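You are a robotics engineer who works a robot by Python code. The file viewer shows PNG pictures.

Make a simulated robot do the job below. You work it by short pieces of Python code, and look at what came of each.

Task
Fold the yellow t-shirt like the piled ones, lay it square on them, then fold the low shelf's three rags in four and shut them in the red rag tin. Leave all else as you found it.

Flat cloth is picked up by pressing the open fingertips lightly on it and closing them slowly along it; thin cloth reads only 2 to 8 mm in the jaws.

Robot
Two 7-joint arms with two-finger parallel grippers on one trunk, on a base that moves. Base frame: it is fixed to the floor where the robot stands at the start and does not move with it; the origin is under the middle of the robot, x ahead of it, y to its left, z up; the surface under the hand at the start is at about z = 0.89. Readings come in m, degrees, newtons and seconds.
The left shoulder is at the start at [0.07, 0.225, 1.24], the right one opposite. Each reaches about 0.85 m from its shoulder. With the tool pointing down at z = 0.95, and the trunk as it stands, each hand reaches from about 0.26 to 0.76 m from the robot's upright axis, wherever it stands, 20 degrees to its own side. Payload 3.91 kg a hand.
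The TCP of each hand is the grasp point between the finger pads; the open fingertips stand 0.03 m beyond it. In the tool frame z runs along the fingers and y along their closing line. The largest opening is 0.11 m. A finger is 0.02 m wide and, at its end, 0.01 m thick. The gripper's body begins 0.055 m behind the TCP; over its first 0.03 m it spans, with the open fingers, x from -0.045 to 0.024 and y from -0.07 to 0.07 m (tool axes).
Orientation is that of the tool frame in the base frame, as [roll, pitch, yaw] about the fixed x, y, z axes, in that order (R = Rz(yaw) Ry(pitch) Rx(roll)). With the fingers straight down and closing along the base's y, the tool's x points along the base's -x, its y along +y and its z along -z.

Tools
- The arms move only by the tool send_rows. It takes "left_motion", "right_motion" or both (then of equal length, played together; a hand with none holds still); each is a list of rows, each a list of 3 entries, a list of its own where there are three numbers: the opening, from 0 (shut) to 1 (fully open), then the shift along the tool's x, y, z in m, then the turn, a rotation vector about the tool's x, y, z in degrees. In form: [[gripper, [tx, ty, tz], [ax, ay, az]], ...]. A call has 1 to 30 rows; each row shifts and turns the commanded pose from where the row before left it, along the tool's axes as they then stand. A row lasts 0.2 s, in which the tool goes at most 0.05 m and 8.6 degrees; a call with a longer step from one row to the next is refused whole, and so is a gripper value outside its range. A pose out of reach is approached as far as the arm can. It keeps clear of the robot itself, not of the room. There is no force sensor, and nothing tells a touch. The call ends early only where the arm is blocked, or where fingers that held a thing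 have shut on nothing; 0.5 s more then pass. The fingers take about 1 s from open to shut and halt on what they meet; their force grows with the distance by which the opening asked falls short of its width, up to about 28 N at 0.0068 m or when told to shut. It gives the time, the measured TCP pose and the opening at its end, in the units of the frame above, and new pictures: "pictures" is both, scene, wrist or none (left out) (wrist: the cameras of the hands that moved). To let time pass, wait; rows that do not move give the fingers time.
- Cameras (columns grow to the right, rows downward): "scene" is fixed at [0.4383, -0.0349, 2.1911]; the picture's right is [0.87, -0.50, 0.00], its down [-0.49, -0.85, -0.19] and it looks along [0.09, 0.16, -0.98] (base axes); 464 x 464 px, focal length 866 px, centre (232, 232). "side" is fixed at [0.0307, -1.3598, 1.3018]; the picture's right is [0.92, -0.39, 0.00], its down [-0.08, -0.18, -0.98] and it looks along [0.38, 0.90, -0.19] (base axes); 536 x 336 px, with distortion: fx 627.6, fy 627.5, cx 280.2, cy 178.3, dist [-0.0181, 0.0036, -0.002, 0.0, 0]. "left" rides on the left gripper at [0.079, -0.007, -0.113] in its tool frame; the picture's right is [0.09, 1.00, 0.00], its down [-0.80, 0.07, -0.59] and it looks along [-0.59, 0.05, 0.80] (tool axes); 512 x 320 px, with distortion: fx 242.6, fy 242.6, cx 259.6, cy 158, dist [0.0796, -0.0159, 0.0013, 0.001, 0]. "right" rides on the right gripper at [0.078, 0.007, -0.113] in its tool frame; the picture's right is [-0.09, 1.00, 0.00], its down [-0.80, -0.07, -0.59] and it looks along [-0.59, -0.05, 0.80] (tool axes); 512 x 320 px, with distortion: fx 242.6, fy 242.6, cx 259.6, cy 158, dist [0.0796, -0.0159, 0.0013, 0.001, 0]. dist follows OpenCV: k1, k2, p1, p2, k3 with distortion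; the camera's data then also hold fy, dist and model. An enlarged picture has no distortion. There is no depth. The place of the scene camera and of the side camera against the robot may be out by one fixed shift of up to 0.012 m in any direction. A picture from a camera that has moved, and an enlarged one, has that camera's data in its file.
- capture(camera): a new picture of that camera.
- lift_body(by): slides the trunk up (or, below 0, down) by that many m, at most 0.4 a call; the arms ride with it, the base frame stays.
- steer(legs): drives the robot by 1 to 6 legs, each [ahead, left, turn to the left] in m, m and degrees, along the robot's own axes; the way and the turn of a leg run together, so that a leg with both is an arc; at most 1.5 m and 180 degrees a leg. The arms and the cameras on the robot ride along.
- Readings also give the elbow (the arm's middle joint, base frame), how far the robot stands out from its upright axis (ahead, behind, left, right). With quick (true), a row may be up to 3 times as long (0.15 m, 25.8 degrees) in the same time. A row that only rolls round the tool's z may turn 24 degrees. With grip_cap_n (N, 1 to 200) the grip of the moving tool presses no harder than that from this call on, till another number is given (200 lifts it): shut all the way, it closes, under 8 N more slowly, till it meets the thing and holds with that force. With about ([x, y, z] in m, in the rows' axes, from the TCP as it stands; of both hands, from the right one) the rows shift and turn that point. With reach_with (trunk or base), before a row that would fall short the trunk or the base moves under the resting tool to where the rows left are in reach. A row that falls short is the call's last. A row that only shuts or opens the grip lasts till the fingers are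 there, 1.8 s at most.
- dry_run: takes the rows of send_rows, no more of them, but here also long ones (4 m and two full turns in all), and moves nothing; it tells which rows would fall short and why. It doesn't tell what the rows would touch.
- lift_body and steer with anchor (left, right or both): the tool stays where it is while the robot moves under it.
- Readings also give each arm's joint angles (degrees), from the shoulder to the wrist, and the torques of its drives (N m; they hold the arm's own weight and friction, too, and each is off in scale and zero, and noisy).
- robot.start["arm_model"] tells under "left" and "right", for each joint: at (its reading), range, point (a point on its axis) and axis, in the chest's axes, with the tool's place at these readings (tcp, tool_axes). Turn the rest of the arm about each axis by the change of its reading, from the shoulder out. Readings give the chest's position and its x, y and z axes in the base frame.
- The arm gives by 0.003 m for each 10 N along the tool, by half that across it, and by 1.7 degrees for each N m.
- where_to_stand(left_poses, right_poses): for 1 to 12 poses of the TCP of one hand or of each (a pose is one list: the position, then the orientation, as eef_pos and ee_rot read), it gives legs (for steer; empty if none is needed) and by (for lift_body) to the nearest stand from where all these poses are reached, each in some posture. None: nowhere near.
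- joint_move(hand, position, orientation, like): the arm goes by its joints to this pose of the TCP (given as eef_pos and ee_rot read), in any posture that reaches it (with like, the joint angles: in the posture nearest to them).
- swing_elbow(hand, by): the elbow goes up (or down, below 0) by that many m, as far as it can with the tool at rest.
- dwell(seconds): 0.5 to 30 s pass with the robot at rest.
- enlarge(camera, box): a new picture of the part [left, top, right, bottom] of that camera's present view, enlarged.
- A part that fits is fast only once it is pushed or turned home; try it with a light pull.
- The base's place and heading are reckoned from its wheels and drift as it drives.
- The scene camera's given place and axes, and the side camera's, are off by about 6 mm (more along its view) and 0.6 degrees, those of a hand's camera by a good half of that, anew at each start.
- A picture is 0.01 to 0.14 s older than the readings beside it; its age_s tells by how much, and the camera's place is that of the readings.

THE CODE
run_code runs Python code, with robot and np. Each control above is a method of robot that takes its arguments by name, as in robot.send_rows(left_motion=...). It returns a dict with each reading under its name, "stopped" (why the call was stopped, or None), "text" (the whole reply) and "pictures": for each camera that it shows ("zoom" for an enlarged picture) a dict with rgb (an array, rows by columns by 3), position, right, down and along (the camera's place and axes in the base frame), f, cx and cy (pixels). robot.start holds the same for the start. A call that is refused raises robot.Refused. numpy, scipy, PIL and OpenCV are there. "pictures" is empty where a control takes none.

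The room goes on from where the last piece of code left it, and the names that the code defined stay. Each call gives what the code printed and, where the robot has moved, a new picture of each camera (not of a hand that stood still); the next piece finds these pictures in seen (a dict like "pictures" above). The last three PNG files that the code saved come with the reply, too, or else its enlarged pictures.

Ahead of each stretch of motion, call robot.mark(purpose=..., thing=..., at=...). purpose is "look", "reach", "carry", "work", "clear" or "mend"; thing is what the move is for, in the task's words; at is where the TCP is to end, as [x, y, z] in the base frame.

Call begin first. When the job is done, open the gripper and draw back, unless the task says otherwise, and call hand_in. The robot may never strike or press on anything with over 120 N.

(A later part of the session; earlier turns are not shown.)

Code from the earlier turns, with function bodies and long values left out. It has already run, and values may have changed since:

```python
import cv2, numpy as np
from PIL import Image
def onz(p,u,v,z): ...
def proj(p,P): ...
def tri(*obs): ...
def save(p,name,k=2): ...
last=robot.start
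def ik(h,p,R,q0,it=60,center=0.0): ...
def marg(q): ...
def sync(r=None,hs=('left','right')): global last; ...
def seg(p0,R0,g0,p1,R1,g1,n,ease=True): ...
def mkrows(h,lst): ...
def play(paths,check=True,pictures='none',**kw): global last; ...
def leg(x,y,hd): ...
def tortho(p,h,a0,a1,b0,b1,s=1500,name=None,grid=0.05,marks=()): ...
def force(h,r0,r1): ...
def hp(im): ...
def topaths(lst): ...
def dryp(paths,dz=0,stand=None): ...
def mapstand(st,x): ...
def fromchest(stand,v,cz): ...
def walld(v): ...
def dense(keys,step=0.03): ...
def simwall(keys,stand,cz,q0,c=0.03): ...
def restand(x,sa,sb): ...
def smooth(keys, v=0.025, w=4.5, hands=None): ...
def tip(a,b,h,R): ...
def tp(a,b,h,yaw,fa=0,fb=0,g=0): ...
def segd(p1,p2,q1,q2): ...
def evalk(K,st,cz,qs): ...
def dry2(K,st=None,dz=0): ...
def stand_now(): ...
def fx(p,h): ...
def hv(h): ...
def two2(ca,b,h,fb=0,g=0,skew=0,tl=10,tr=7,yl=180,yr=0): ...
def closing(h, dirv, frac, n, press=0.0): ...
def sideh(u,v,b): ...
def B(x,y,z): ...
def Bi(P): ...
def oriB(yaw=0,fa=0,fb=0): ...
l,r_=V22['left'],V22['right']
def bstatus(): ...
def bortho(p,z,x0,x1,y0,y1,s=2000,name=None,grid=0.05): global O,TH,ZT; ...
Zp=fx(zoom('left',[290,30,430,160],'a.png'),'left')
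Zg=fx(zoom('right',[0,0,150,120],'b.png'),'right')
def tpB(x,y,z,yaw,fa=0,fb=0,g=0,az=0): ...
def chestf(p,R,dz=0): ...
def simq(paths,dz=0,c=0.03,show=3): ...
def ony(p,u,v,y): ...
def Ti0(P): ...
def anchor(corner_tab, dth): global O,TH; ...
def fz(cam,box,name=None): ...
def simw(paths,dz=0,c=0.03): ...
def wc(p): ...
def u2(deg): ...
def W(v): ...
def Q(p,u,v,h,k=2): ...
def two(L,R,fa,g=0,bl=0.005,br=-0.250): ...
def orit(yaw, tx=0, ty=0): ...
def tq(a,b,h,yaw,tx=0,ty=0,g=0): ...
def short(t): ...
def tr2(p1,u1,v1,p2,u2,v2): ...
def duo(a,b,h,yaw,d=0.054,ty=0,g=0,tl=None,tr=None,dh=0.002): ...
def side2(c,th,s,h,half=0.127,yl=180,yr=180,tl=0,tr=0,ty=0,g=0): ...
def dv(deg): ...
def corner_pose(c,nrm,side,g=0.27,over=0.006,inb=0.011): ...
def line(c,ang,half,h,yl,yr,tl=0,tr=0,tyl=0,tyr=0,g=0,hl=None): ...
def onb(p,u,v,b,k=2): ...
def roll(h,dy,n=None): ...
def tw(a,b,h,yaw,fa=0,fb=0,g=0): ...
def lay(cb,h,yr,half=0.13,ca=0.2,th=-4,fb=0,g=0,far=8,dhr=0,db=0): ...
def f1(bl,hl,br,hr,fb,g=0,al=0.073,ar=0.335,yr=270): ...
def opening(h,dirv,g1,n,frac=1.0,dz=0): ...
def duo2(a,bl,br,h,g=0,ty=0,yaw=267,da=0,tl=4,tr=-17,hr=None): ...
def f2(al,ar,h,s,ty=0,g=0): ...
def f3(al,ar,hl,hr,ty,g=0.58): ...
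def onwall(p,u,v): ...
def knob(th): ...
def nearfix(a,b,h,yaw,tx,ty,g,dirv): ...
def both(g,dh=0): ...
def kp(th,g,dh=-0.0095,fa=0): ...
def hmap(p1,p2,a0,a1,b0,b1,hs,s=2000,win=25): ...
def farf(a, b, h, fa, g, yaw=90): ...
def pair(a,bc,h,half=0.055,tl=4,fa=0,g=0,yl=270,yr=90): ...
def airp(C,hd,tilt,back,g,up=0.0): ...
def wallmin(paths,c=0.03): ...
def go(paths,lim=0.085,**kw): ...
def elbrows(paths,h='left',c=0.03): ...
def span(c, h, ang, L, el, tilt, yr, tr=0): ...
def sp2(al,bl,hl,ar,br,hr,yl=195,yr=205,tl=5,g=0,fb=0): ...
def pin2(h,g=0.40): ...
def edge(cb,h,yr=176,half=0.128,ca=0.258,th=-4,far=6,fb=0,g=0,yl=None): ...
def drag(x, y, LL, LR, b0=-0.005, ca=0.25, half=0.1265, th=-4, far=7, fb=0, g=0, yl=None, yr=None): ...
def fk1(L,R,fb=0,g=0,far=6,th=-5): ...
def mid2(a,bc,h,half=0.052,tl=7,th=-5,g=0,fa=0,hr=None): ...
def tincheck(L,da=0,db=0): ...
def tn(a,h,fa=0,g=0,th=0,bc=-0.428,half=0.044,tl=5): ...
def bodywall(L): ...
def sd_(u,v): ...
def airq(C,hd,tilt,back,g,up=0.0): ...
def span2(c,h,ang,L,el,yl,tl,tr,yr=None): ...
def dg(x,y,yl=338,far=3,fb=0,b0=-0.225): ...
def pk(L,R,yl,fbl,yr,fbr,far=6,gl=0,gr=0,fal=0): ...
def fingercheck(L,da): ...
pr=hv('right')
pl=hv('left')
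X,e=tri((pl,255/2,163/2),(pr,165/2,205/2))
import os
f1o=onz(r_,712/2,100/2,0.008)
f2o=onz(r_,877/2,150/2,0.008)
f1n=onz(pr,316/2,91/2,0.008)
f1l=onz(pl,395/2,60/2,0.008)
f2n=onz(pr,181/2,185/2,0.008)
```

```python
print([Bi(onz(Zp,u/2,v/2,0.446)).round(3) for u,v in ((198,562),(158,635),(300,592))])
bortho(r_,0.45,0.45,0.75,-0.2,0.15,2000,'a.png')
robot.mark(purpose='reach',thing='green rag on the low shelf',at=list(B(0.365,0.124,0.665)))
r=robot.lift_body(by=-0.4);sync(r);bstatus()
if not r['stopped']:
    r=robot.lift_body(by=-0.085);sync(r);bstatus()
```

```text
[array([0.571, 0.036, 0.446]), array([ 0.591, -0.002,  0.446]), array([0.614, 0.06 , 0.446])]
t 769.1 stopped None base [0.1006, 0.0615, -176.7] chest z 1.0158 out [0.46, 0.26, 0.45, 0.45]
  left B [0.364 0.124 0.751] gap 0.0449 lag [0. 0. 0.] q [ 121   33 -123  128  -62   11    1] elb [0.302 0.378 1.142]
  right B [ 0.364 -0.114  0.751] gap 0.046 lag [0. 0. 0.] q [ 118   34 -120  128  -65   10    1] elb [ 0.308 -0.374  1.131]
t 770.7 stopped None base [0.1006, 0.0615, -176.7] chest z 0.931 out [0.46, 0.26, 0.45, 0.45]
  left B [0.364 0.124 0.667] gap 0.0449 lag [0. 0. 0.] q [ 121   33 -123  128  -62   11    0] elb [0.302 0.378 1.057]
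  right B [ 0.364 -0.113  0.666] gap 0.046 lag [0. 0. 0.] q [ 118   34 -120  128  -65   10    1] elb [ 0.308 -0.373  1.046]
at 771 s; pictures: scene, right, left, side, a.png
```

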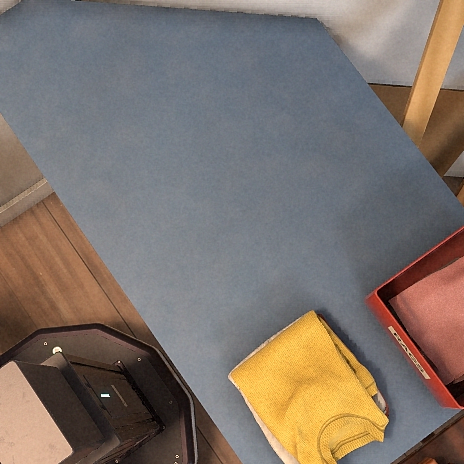

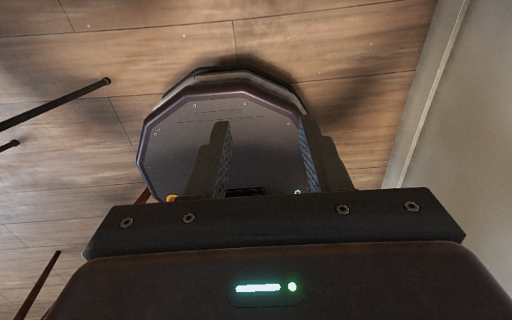

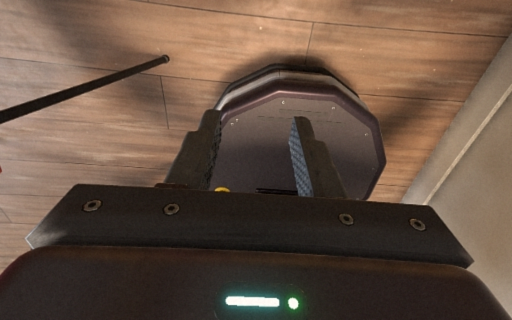

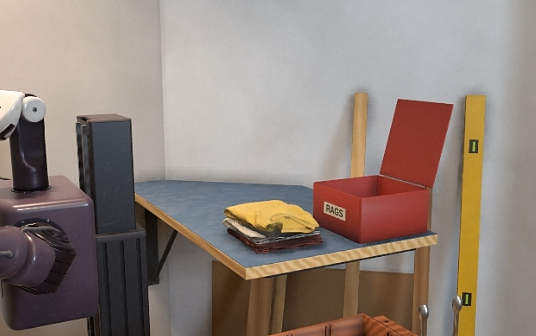

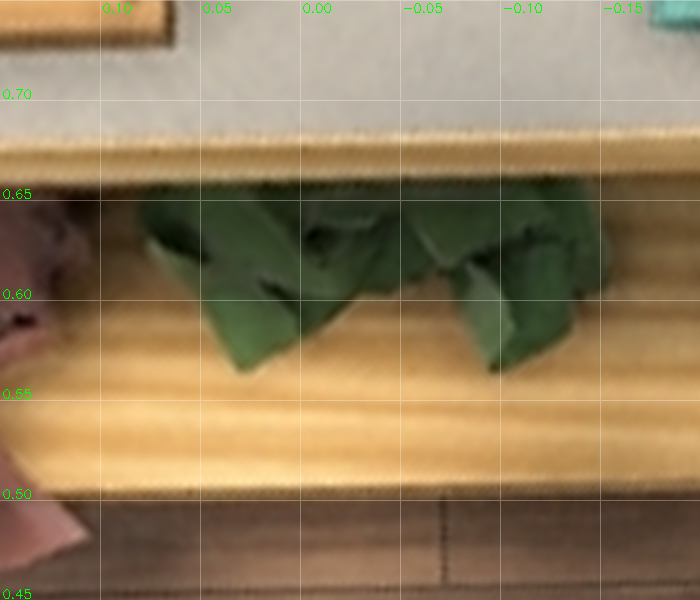

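```python
K=[{'left':tpB(0.41,0.10,0.585,180,18,0,0.42,az=-6)},{'left':tpB(0.49,0.055,0.535,180,38,0,0.42,az=-12)}]
print(short(dry2(K)))
P=smooth(K,0.022,5)
def benchcheck(h,L,x0=0.505):
    C=np.array(last['chest axes']).T;c0=np.array(last['chest position']);q=np.array(last[h+'_joint angles']);m=1;mc=1
    def db(P):
        v=Bi(P);dx=max(0,x0-v[0]);dz=max(0,0.79-v[2],v[2]-0.84);return np.hypot(dx,dz)
    for p,R,g in L:
        q,e,pts=ik(h,*chestf(p,R,0),q,it=10,center=0.03)
        E=c0+C@pts[3];W=c0+C@pts[5]
        for s in np.linspace(0,1,10):m=min(m,db(E+(W-E)*s),db(W+(p-W)*s))
        mc=min(mc,db(p+R@np.array([.1,0,-.135])))
    return round(m,3),round(mc,3),q.round(0),Bi(E).round(2),Bi(W).round(2)
print(benchcheck('left',P['left']))
robot.mark(purpose='reach',thing='green rag on the low shelf',at=list(K[-1]['left'][0]))
ok=play(P);bstatus()
pl=hv('left');save(pl,'c.png');bortho(pl,0.45,0.48,0.80,-0.22,0.15,2400,'a.png')
```

```text
every row is in reach
(np.float64(0.142), np.float64(0.042), array([  98.,   22., -131.,  114.,  -39.,  -44.,  -22.]), array([0.36, 0.32, 0.96]), array([0.36, 0.08, 0.71]))
t 773.1 stopped None base [0.1006, 0.0615, -176.7] chest z 0.9307 out [0.5, 0.26, 0.41, 0.45]
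  left B [0.472 0.059 0.558] gap 0.0449 lag [-0.3  0.  -0.5] q [  96   24 -128  114  -41  -45  -23] elb [0.354 0.335 0.946]
  right B [ 0.364 -0.114  0.665] gap 0.046 lag [-0.2  0.1 -0.8] q [ 118   34 -120  128  -65   10    1] elb [ 0.308 -0.373  1.045]
at 773 s; pictures: scene, left, side, c.png, a.png
```

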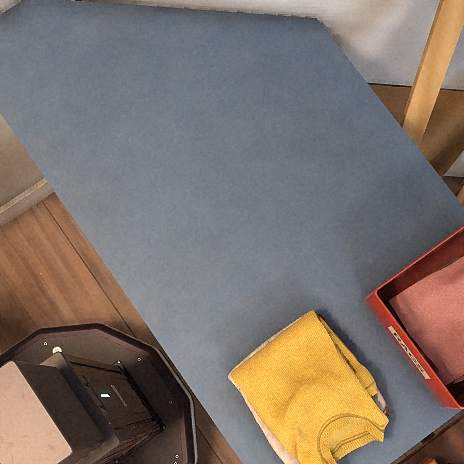

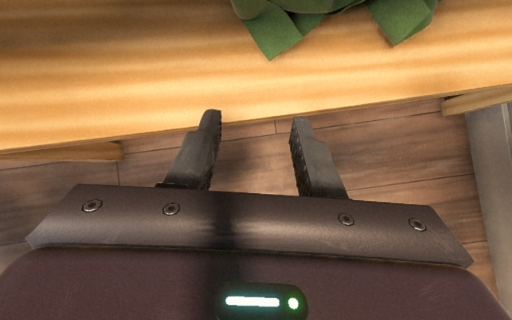

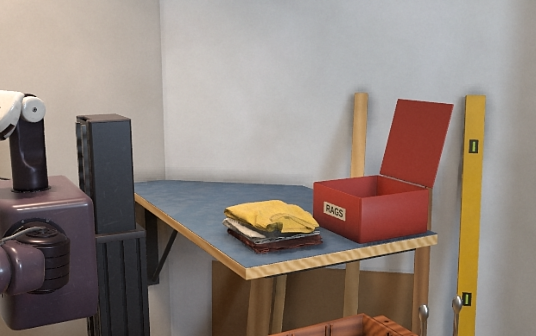

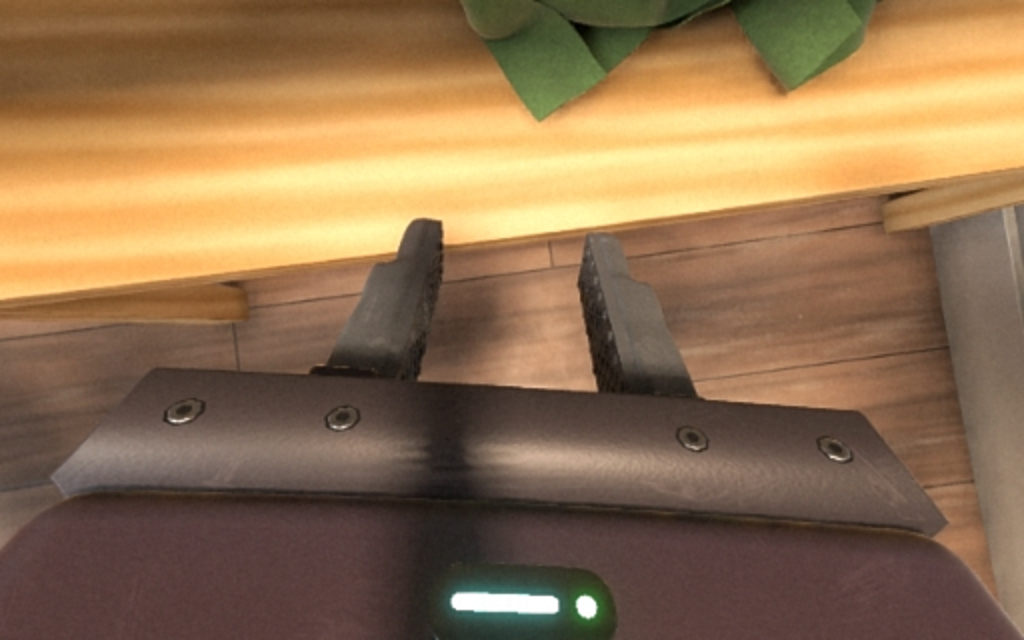

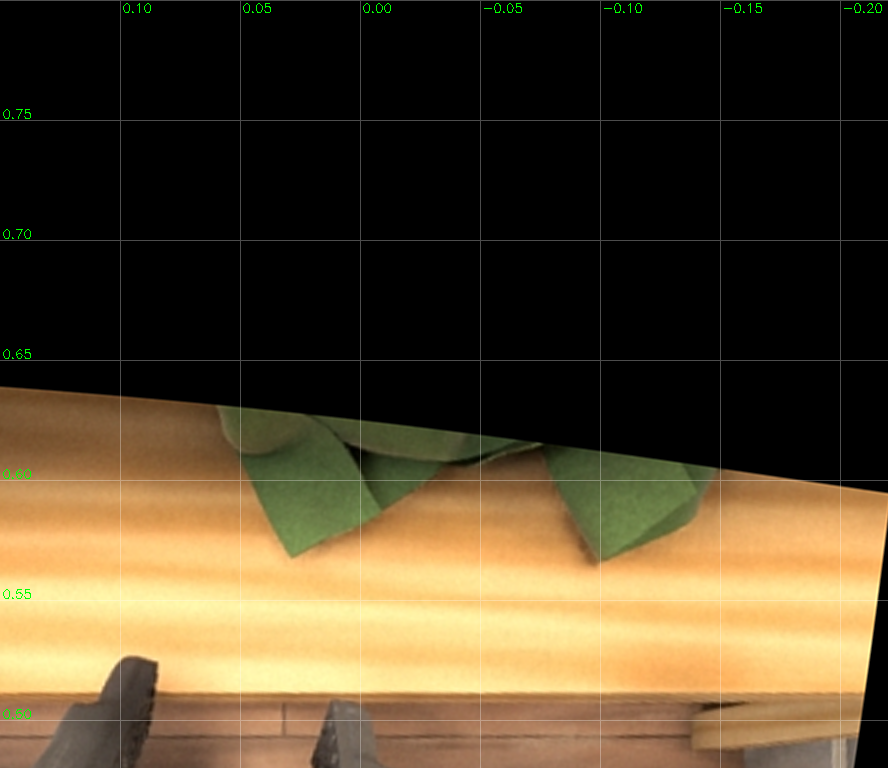

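```python
z1=fz('left',[215,0,345,75]);save(z1,'a.png');z2=fz('left',[325,0,455,75]);save(z2,'b.png')
```

```text
at 773 s; pictures: a.png, b.png
```

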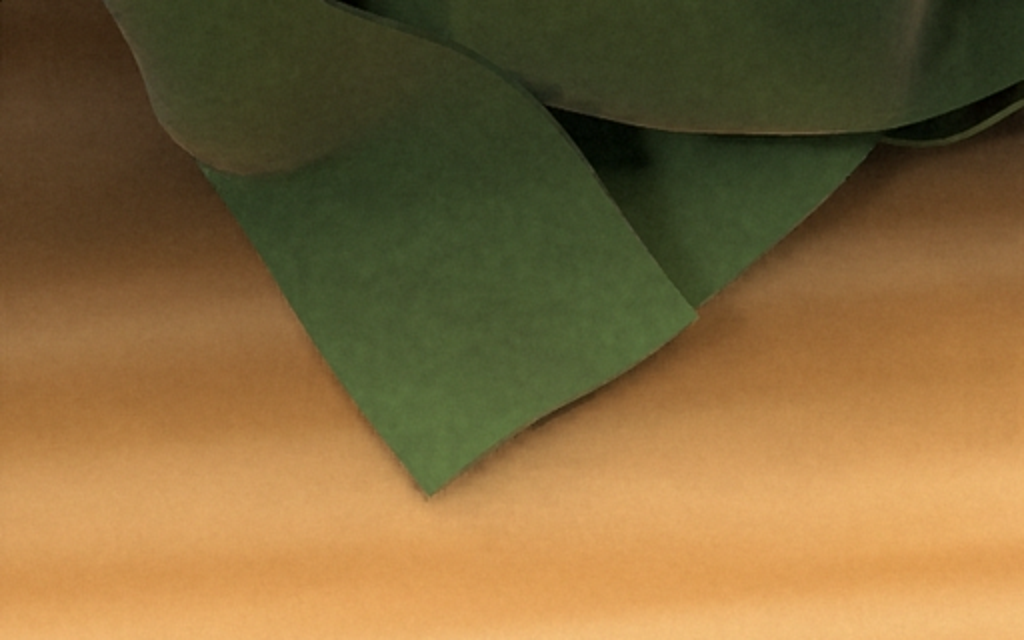

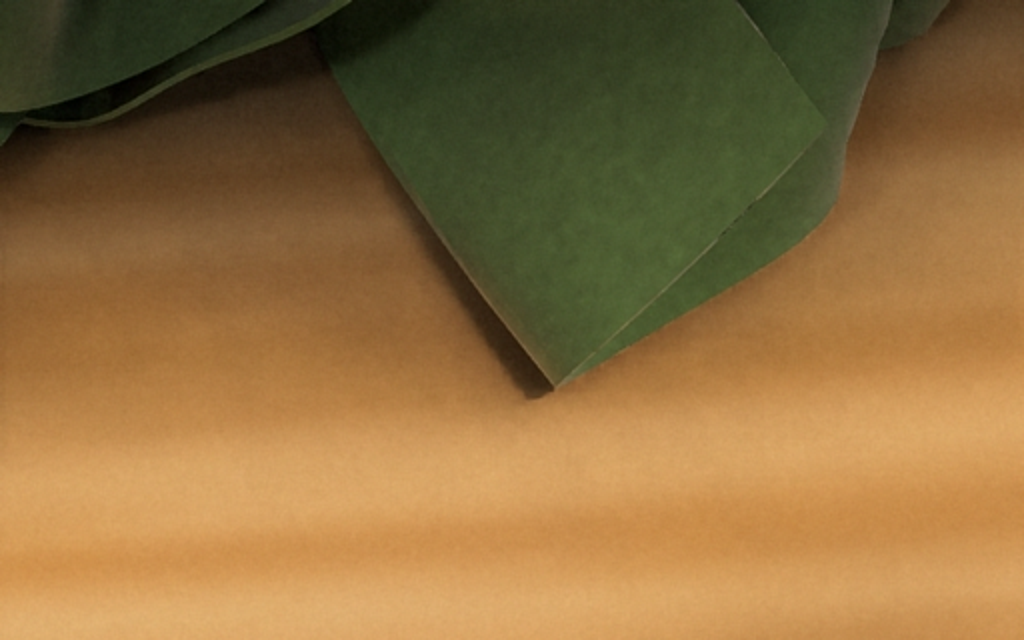

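```python
plA,z1A,z2A=pl,z1,z2
K=[{'left':tpB(0.575,0.0,0.505,180,40,0,0.42,az=-14)}]
print(short(dry2(K)))
P=smooth(K,0.018,5);print(benchcheck('left',P['left']))
robot.mark(purpose='reach',thing='green rag on the low shelf',at=list(K[-1]['left'][0]))
ok=play(P);bstatus()
pl=hv('left');save(pl,'c.png');bortho(pl,0.455,0.54,0.76,-0.2,0.12,3000,'a.png')
```

```text
every row is in reach
(np.float64(0.1), np.float64(0.073), array([  86.,   16., -123.,   91.,  -33.,  -38.,  -38.]), array([0.37, 0.29, 0.9 ]), array([0.44, 0.03, 0.67]))
t 775.5 stopped None base [0.1006, 0.0615, -176.7] chest z 0.9307 out [0.59, 0.26, 0.35, 0.45]
  left B [0.557 0.005 0.527] gap 0.0449 lag [-0.9 -0.1 -1. ] q [  90   13 -127   91  -33  -36  -33] elb [0.369 0.28  0.916]
  right B [ 0.364 -0.114  0.665] gap 0.046 lag [-0.2  0.2 -0.9] q [ 118   34 -120  128  -65   10    1] elb [ 0.308 -0.373  1.045]
at 776 s; pictures: scene, left, side, c.png, a.png
```

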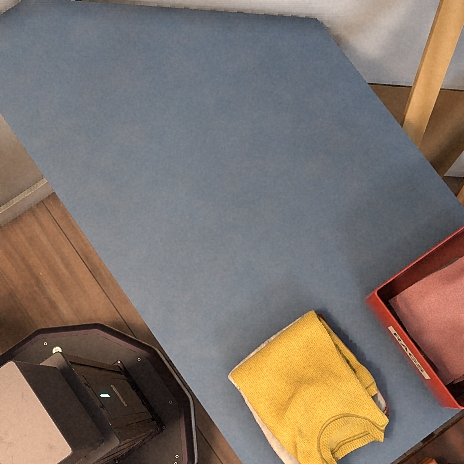

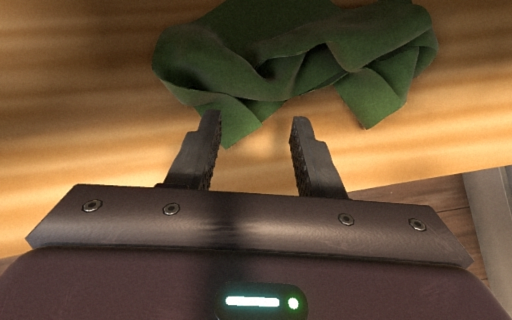

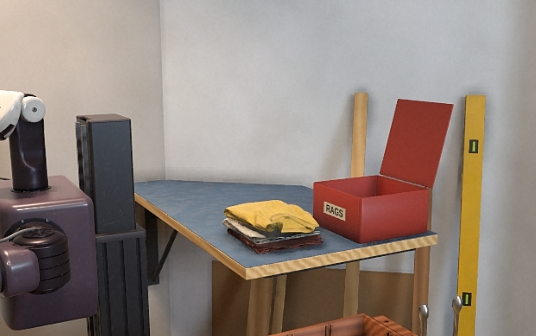

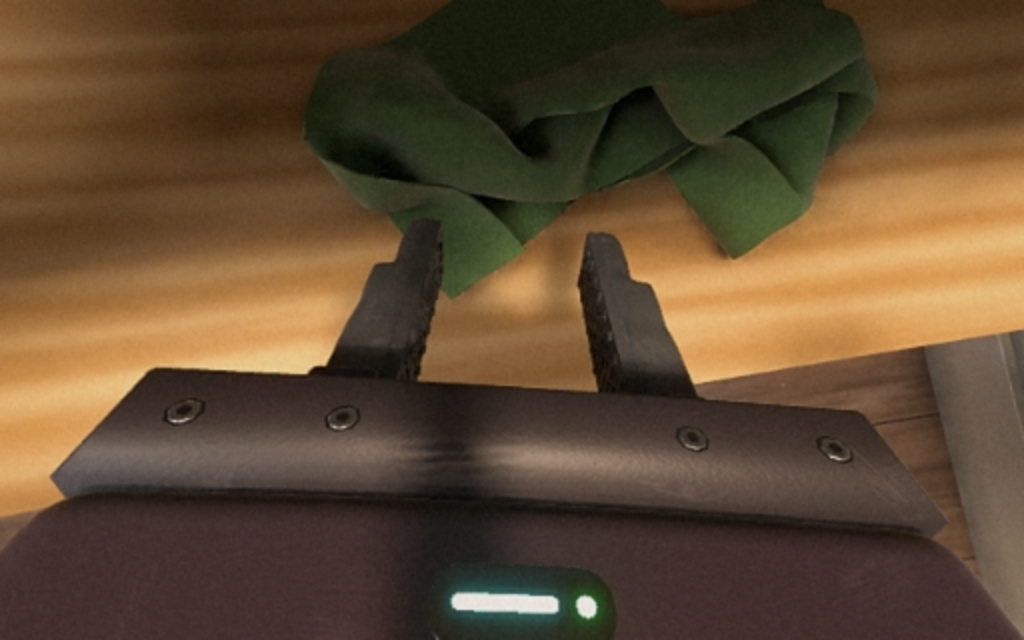

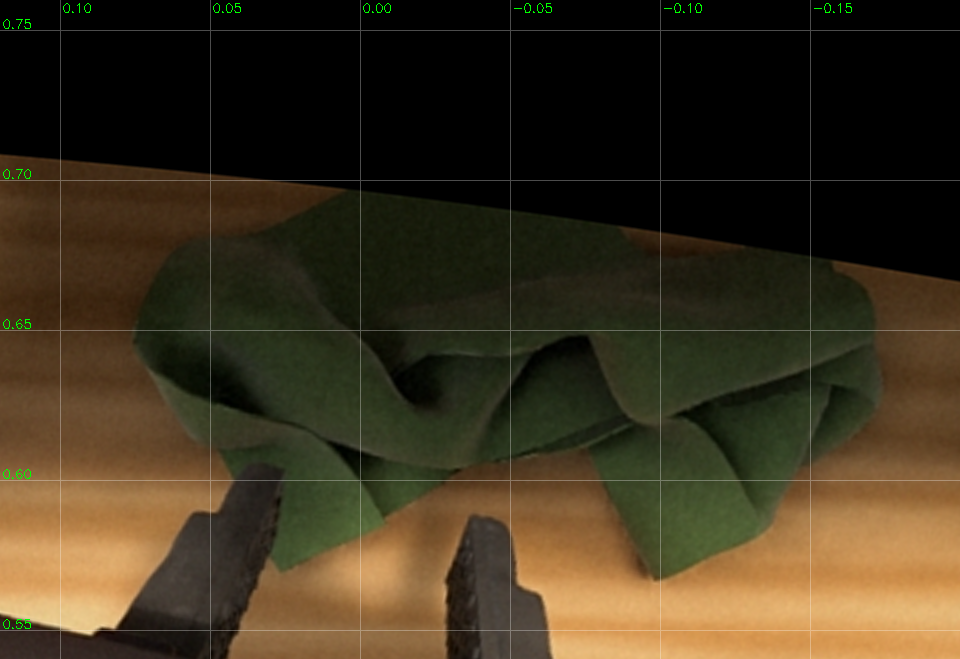

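```python
def bright(p,name,g=0.6,k=2):
    im=(255*(np.clip(p['rgb']/255.*1.5,0,1))**g).astype(np.uint8);Image.fromarray(im).resize((im.shape[1]*k,im.shape[0]*k),Image.BICUBIC).save(name)
z1=fz('left',[140,30,310,150]);bright(z1,'a.png');z2=fz('left',[270,15,450,135]);bright(z2,'b.png');bright(pl,'c.png')
```

```text
at 776 s; pictures: a.png, b.png, c.png
```

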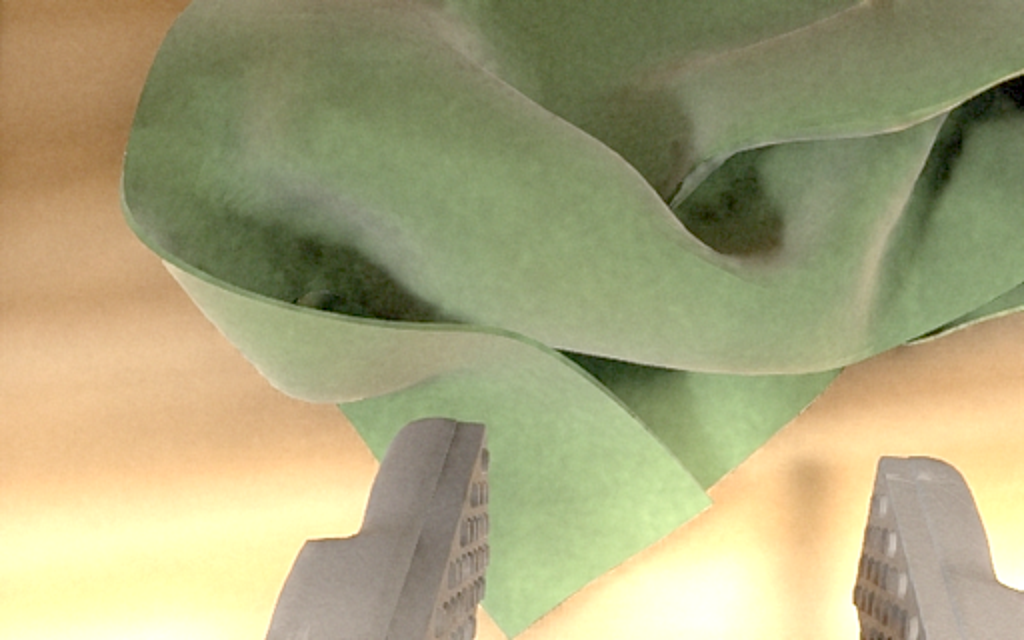

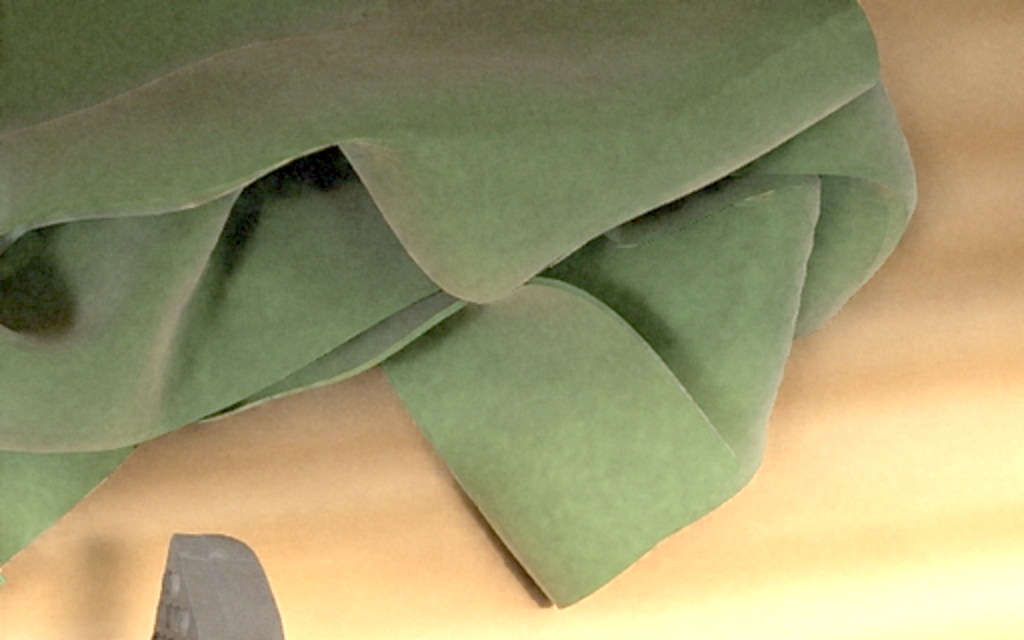

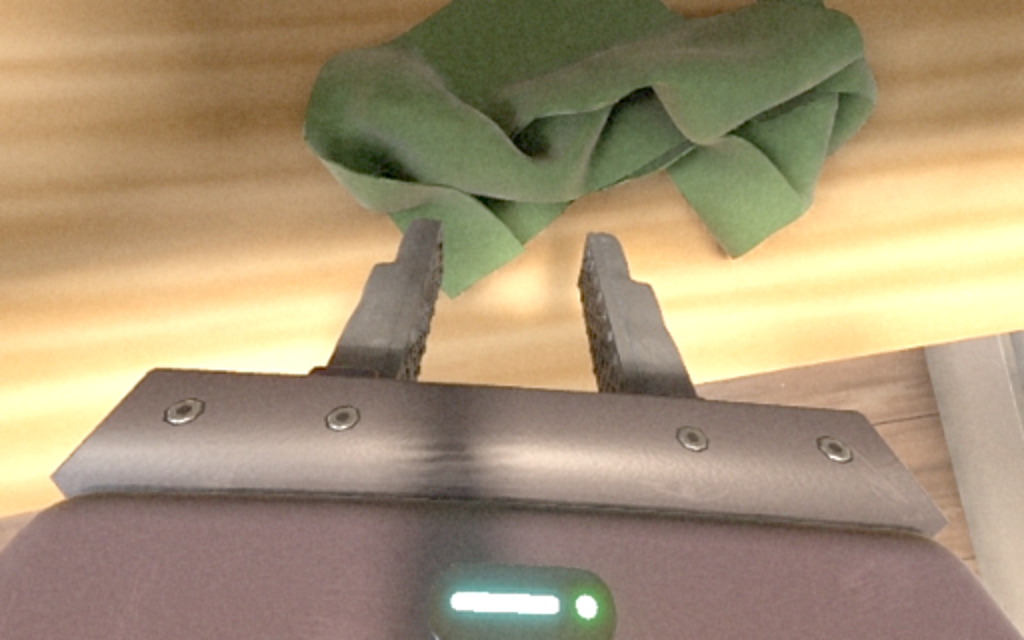

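```python
def trB(p1,u1,v1,p2,u2,v2):
    X,e=tri((p1,u1/2,v1/2),(p2,u2/2,v2/2));return np.round(Bi(X),4),e
print('C1',trB(z1A,697,318,z1,712,503))
print('tip1',trB(z1A,430,497,z1,511,639))
print('C2',trB(z2A,825,125,z2,742,468),trB(z2A,825,125,z2,735,485))
print('tip2',trB(z2A,556,386,z2,560,607))
print('cross',trB(z1A,875,147,z1,845,368))
QB=lambda p,u,v,z:Bi(onz(p,u/2,v/2,z)).round(4)
pts=[QB(z1,712,503,.45),QB(z1,511,639,.446),QB(z1,712,490,.444),QB(z1,845,368,.445),QB(z2,205,418,.452),QB(z2,380,362,.458),QB(z2,470,302,.465),QB(z2,550,280,.47),QB(z2,650,345,.462),QB(z2,742,468,.453)]
print(np.array(pts));print(np.sum(np.linalg.norm(np.diff(pts,axis=0),axis=1)))
# board height from knots/edge
print('board edge',QB(plA,550,238,.44),QB(plA,885,192,.44),QB(pl,700,380,.44),QB(pl,925,345,.44))
print(trB(plA,930,226,pl,923,347))
```

```text
C1 (array([ 0.586, -0.009,  0.449]), [0.0, 0.0])
tip1 (array([0.57 , 0.027, 0.441]), [0.0001, 0.0001])
C2 (array([ 0.581, -0.118,  0.477]), [0.0003, 0.0003]) (array([ 0.577, -0.112,  0.484]), [0.0, 0.0])
tip2 (array([ 0.567, -0.104,  0.445]), [0.0002, 0.0002])
cross (array([ 0.604, -0.035,  0.453]), [0.0001, 0.0001])
[[ 0.586 -0.009  0.45 ]
 [ 0.57   0.027  0.446]
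 [ 0.589 -0.01   0.444]
 [ 0.606 -0.036  0.445]
 [ 0.607 -0.047  0.452]
 [ 0.61  -0.075  0.458]
 [ 0.615 -0.088  0.465]
 [ 0.615 -0.099  0.47 ]
 [ 0.605 -0.118  0.462]
 [ 0.585 -0.135  0.453]]
0.23350271441539075
board edge [0.51  0.029 0.44 ] [ 0.51 -0.15  0.44] [ 0.514 -0.08   0.44 ] [ 0.513 -0.186  0.44 ]
(array([ 0.497, -0.271,  0.337]), [0.0041, 0.0041])
at 776 s; pictures: none, as the robot has not moved
```

```python
def curve3(pA,polyA,pB,ptsB):
    A=np.array(polyA,float);s=np.concatenate([[0],np.cumsum(np.linalg.norm(np.diff(A,axis=0),axis=1))]);u=np.linspace(0,s[-1],150)
    AA=np.stack([np.interp(u,s,A[:,0]),np.interp(u,s,A[:,1])],1);out=[]
    for b in ptsB:
        best=None
        for a in AA:
            X,e=tri((pA,a[0]/2,a[1]/2),(pB,b[0]/2,b[1]/2))
            d=np.linalg.norm(proj(pA,X[None])[0]-a/2)
            if best is None or d<best[0]:best=(d,X)
        out.append(np.r_[Bi(best[1]),best[0]])
    return np.round(out,4)
np.set_printoptions(suppress=True,precision=4)
print('flap1 arch\n',curve3(z1A,[(697,318),(640,240),(590,165),(545,105),(490,65),(420,35),(330,2)],z1,[(712,503),(680,463),(640,420),(600,383),(555,350),(500,330),(420,325)]))
print('flap1 short\n',curve3(z1A,[(430,497),(480,457),(530,424),(610,380),(697,318)],z1,[(511,639),(560,603),(600,575),(660,538)]))
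print('lower\n',curve3(z1A,[(697,308),(780,240),(840,182),(875,147)],z1,[(712,490),(760,448),(805,410),(845,368)]))
print('flap2 arch\n',curve3(z2A,[(825,125),(790,70),(740,2)],z2,[(742,468),(715,428),(685,388),(650,345)]))
print('flap2 short\n',curve3(z2A,[(556,386),(640,313),(730,228),(825,125)],z2,[(560,607),(610,573),(660,540),(710,510),(740,480)]))
z3=fz('left',[365,70,425,130]);bright(z3,'a.png');z4=fz('left',[225,85,295,135]);bright(z4,'b.png')
```

```text
flap1 arch
 [[ 0.5861 -0.0095  0.4493  0.228 ]
 [ 0.5935 -0.0054  0.4493  0.1361]
 [ 0.6007  0.0002  0.4529  0.367 ]
 [ 0.6063  0.0057  0.4576  0.2988]
 [ 0.6116  0.0119  0.4609  0.3927]
 [ 0.6148  0.0196  0.4641  0.3058]
 [ 0.6147  0.0308  0.4723  0.3401]]
flap1 short
 [[ 0.5699  0.027   0.4428  0.0848]
 [ 0.5743  0.0179  0.4456  0.1522]
 [ 0.5778  0.0106  0.4453  0.1238]
 [ 0.5823 -0.0003  0.4457  0.1412]]
lower
 [[ 0.5886 -0.0102  0.4471  0.3724]
 [ 0.5945 -0.0194  0.4463  0.0891]
 [ 0.5984 -0.027   0.4517  0.0998]
 [ 0.6044 -0.0348  0.4516  0.1191]]
flap2 arch
 [[ 0.5806 -0.1181  0.4769  1.4534]
 [ 0.5876 -0.1173  0.4743  0.1054]
 [ 0.5945 -0.1144  0.4736  0.1237]
 [ 0.6045 -0.1193  0.4626  8.4892]]
flap2 short
 [[ 0.5671 -0.1029  0.4469  0.1049]
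 [ 0.5705 -0.1077  0.4555  0.094 ]
 [ 0.5732 -0.1104  0.4664  0.1183]
 [ 0.5744 -0.1093  0.4813  0.1293]
 [ 0.578  -0.114   0.4818  1.4768]]
at 776 s; pictures: a.png, b.png
```

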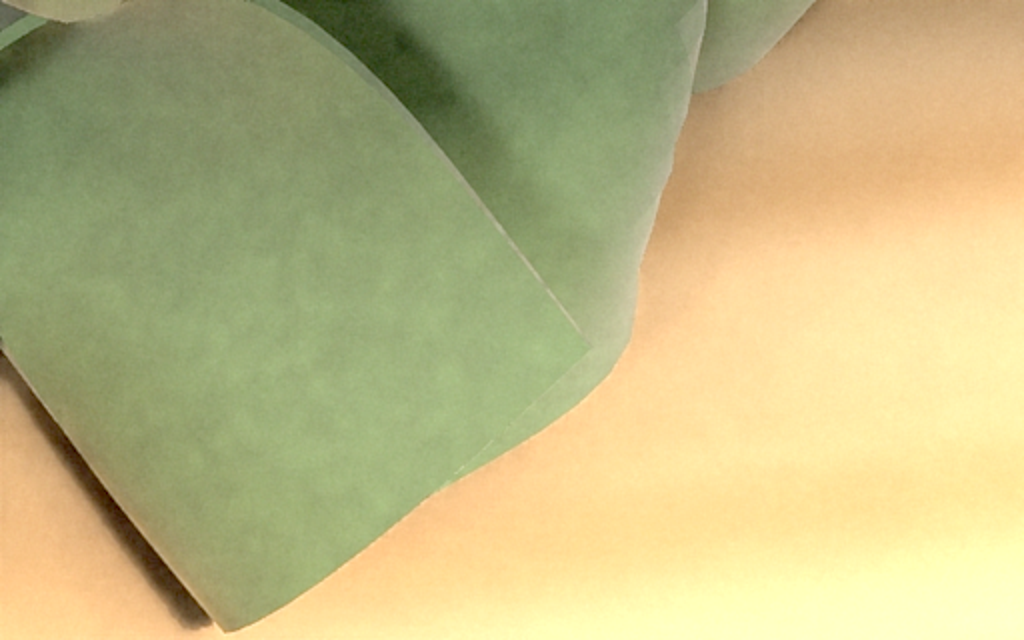

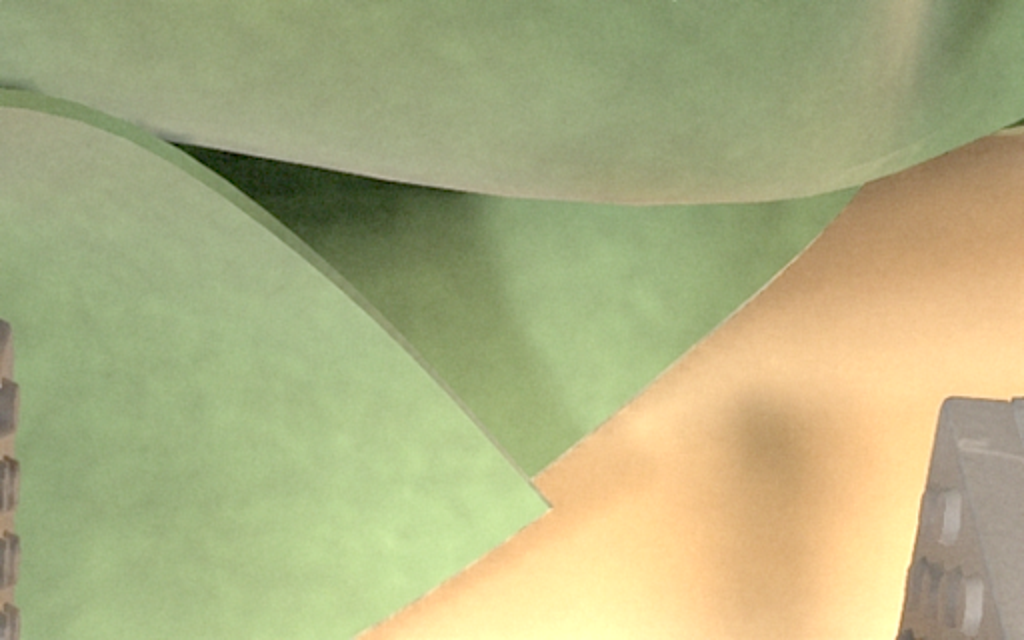

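```python
GC=np.array([0.590,0.0114])
K=[{'left':tpB(0.578,0.006,0.495,180,33,0,0.42,az=15)},{'left':tpB(GC[0]-0.006,GC[1]-0.004,0.474,180,30,0,0.42,az=35)}]
K2=[{'left':tpB(GC[0],GC[1],0.4495,180,30,0,0.42,az=35)}]
print(short(dry2(K+K2)))
P=smooth(K+K2,0.012,5);print(benchcheck('left',P['left']))
```

```text
every row is in reach
(np.float64(0.088), np.float64(0.094), array([  69.,   -8., -104.,   45.,  -68.,  -37.,   -1.]), array([0.35, 0.17, 0.82]), array([ 0.5 , -0.05,  0.64]))
at 776 s; pictures: scene, side
```

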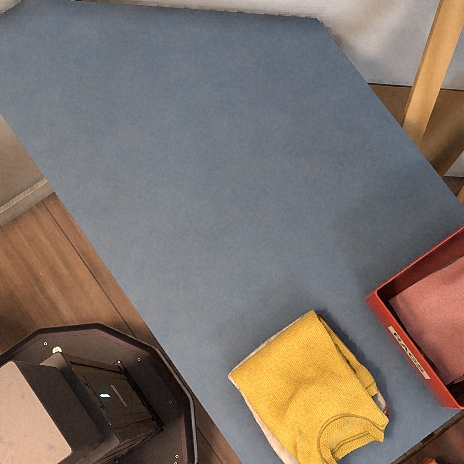

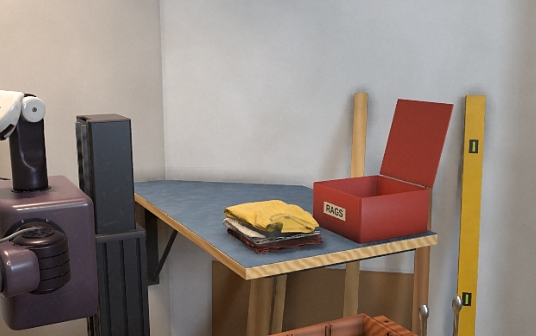

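```python
plB,z1B,z2B=pl,z1,z2
robot.mark(purpose='reach',thing='green rag on the low shelf',at=list(K2[-1]['left'][0]))
ok=play(smooth(K,0.012,6));bstatus()
pl=hv('left');z1=fz('left',[175,50,345,160]);bright(z1,'b.png');bright(pl,'c.png')
def footprint(p,R,g,pic,name,k=2):
    im=(255*(np.clip(pic['rgb']/255.*1.5,0,1))**0.6).astype(np.uint8);im=cv2.resize(im,None,fx=k,fy=k,interpolation=cv2.INTER_CUBIC)
    for s in(-1,1):
        Pq=np.array([p+R@np.array([x,s*(g*0.055+y),0.03]) for x,y in((-.01,0),(.01,0),(.01,.01),(-.01,.01))])
        uv=(proj(pic,Pq)*k).astype(np.int32);cv2.polylines(im,[uv],True,(255,0,255),1)
    Image.fromarray(im).save(name)
footprint(*K2[0]['left'],z1,'a.png')
```

```text
t 778.1 stopped None base [0.1006, 0.0615, -176.7] chest z 0.9313 out [0.61, 0.26, 0.29, 0.45]
  left B [ 0.5729 -0.0007  0.4987] gap 0.0449 lag [-1.2 -0.6 -1.3] q [  73   -8 -106   51  -72  -35    6] elb [0.3539 0.1684 0.842 ]
  right B [ 0.3639 -0.1138  0.6654] gap 0.046 lag [-0.2  0.4 -0.9] q [ 118   34 -120  128  -65   10    1] elb [ 0.3086 -0.3729  1.046 ]
at 778 s; pictures: scene, left, side, b.png, c.png, a.png
```

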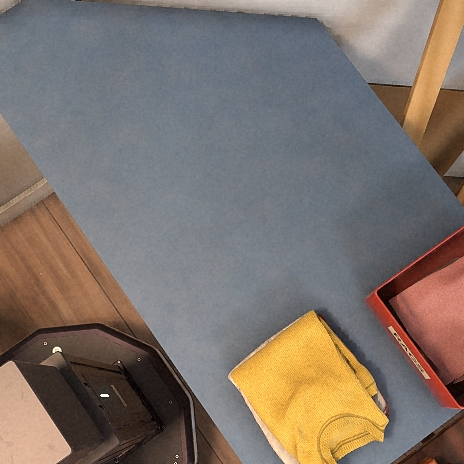

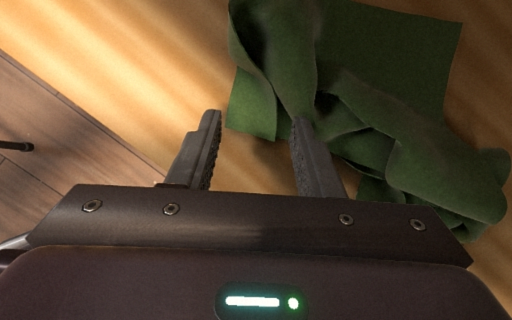

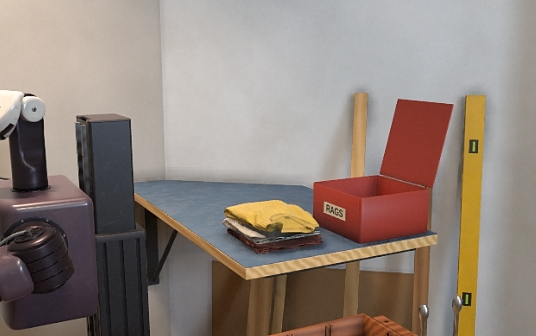

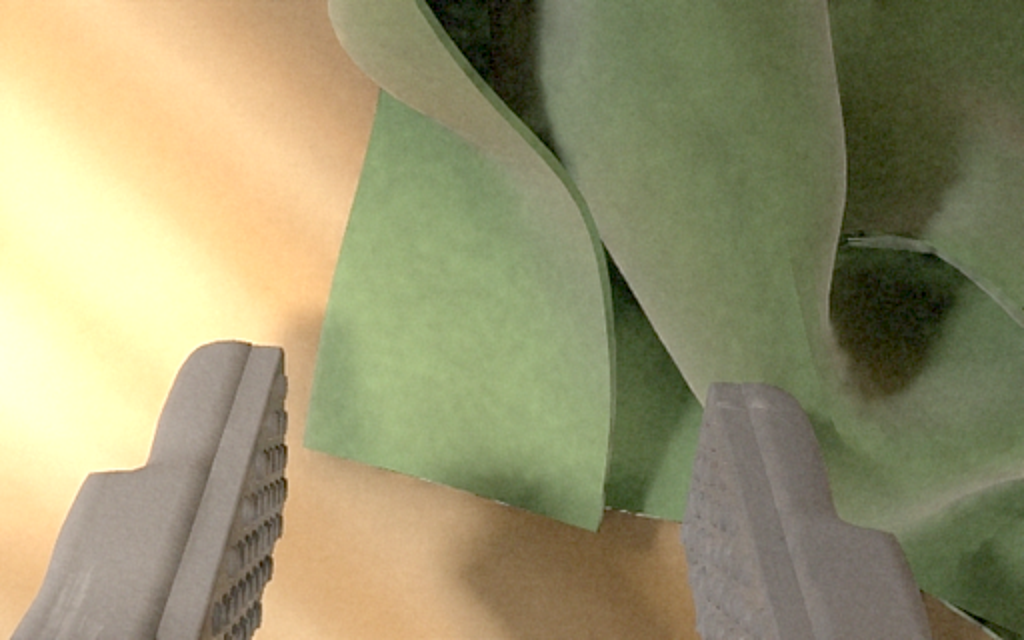

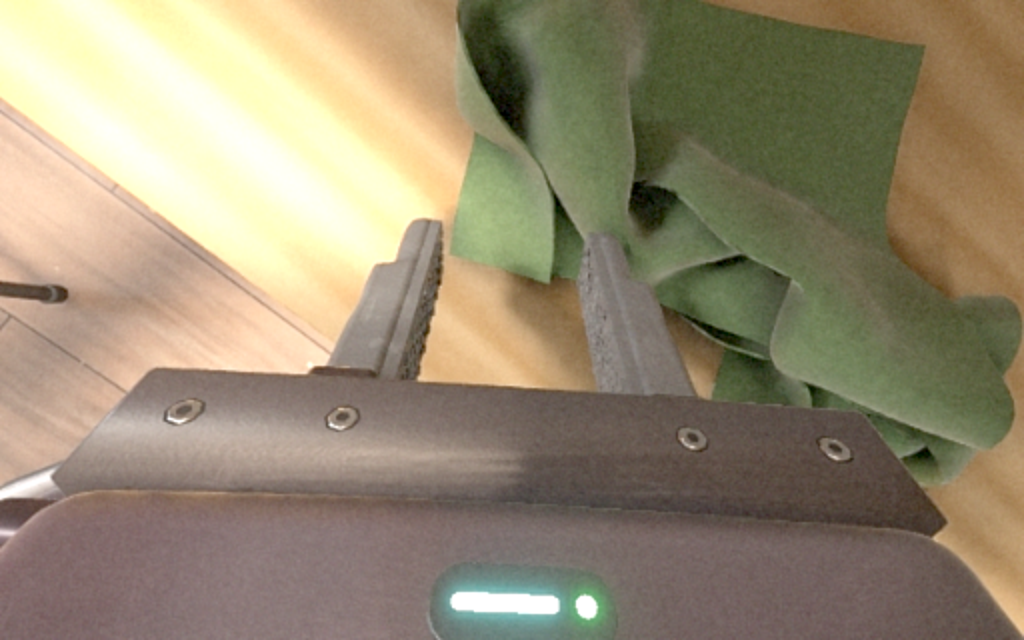

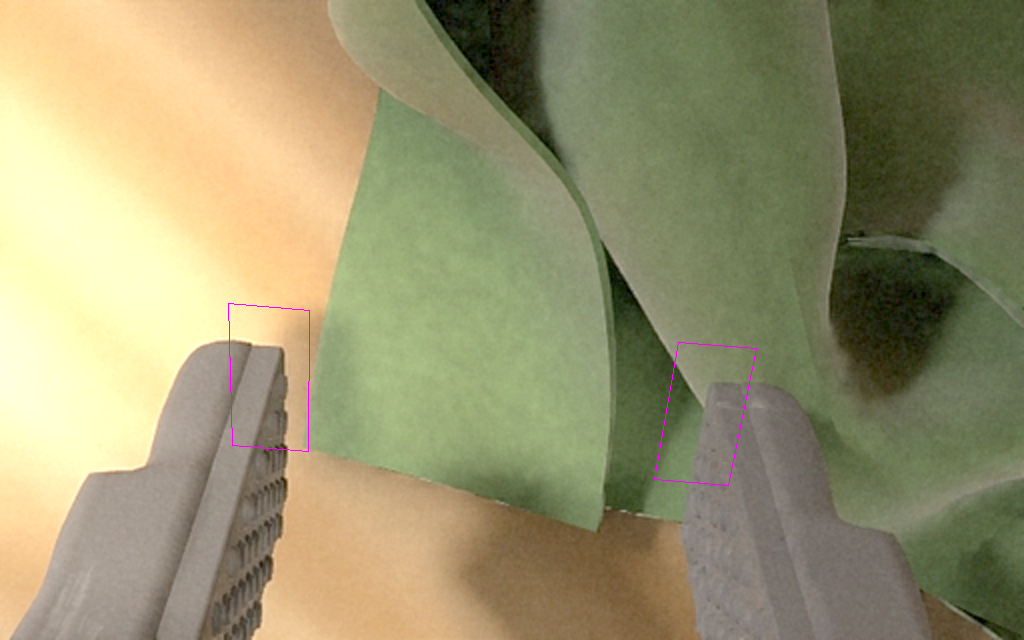

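```python
print('C1',trB(z1B,712,503,z1,598,531),trB(z1A,697,318,z1,598,531))
print('tip1',trB(z1B,511,639,z1,304,447))
print('arch\n',curve3(z1B,[(712,503),(680,463),(640,420),(600,383),(555,350),(500,330),(420,325),(300,308)],z1,[(604,480),(610,420),(613,360),(608,290),(590,220),(555,160)]))
print('lower\n',curve3(z1B,[(660,530),(712,490),(760,448),(805,410),(845,368)],z1,[(607,510),(645,515),(682,521)]))
print('topfold\n',curve3(z1B,[(555,350),(640,365),(740,375),(845,365),(905,345)],z1,[(608,250),(650,320),(700,400)]))
print('C3',QB(pl,924,44,0.442))
```

```text
C1 (array([ 0.5858, -0.0099,  0.4508]), [0.0005, 0.0005]) (array([ 0.5861, -0.0101,  0.4489]), [0.0006, 0.0006])
tip1 (array([0.5698, 0.0266, 0.4436]), [0.0004, 0.0004])
arch
 [[ 0.5919 -0.0074  0.4436  0.031 ]
 [ 0.5979 -0.0025  0.4494  0.1385]
 [ 0.6037  0.0023  0.4522  0.1168]
 [ 0.6089  0.0085  0.4587  0.2654]
 [ 0.6133  0.0153  0.4612  0.2567]
 [ 0.6151  0.0227  0.4655  0.0452]]
lower
 [[ 0.589  -0.0102  0.4446  0.057 ]
 [ 0.5918 -0.0146  0.4442  0.1566]
 [ 0.5942 -0.0187  0.4463  0.1323]]
topfold
 [[ 0.6131  0.0115  0.4557  0.0395]
 [ 0.61    0.002   0.4553  0.248 ]
 [ 0.6062 -0.009   0.4574  0.0282]]
C3 [ 0.7419 -0.0619  0.442 ]
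at 778 s; pictures: none, as the robot has not moved
```

```python
GC=np.array([0.5882,0.0127])
K2=[{'left':tpB(GC[0]-0.002,GC[1]-0.001,0.458,180,23,0,0.42,az=35)},{'left':tpB(GC[0],GC[1],0.4478,180,22,0,0.42,az=35)}]
P=smooth(K2,0.008,4);print(benchcheck('left',P['left'],0.512),short(dry2(K2)))
robot.mark(purpose='reach',thing='green rag on the low shelf',at=list(K2[-1]['left'][0]))
ok=play(P);bstatus()
pl=hv('left');z1=fz('left',[175,50,345,160]);bright(z1,'b.png');bright(pl,'c.png')
```

```text
(np.float64(0.085), np.float64(0.126), array([  71.,   -6., -104.,   44.,  -67.,  -27.,   -4.]), array([0.35, 0.17, 0.83]), array([ 0.52, -0.03,  0.65])) every row is in reach
t 779.3 stopped None base [0.1005, 0.0615, -176.7] chest z 0.9313 out [0.62, 0.26, 0.28, 0.45]
  left B [0.5796 0.006  0.4746] gap 0.0449 lag [-0.7  0.2 -1. ] q [  71   -7 -104   45  -68  -27   -2] elb [0.3521 0.1745 0.833 ]
  right B [ 0.3637 -0.1139  0.6653] gap 0.046 lag [-0.2  0.5 -1. ] q [ 118   34 -120  128  -65   10    1] elb [ 0.3074 -0.3728  1.046 ]
at 779 s; pictures: scene, left, side, b.png, c.png
```

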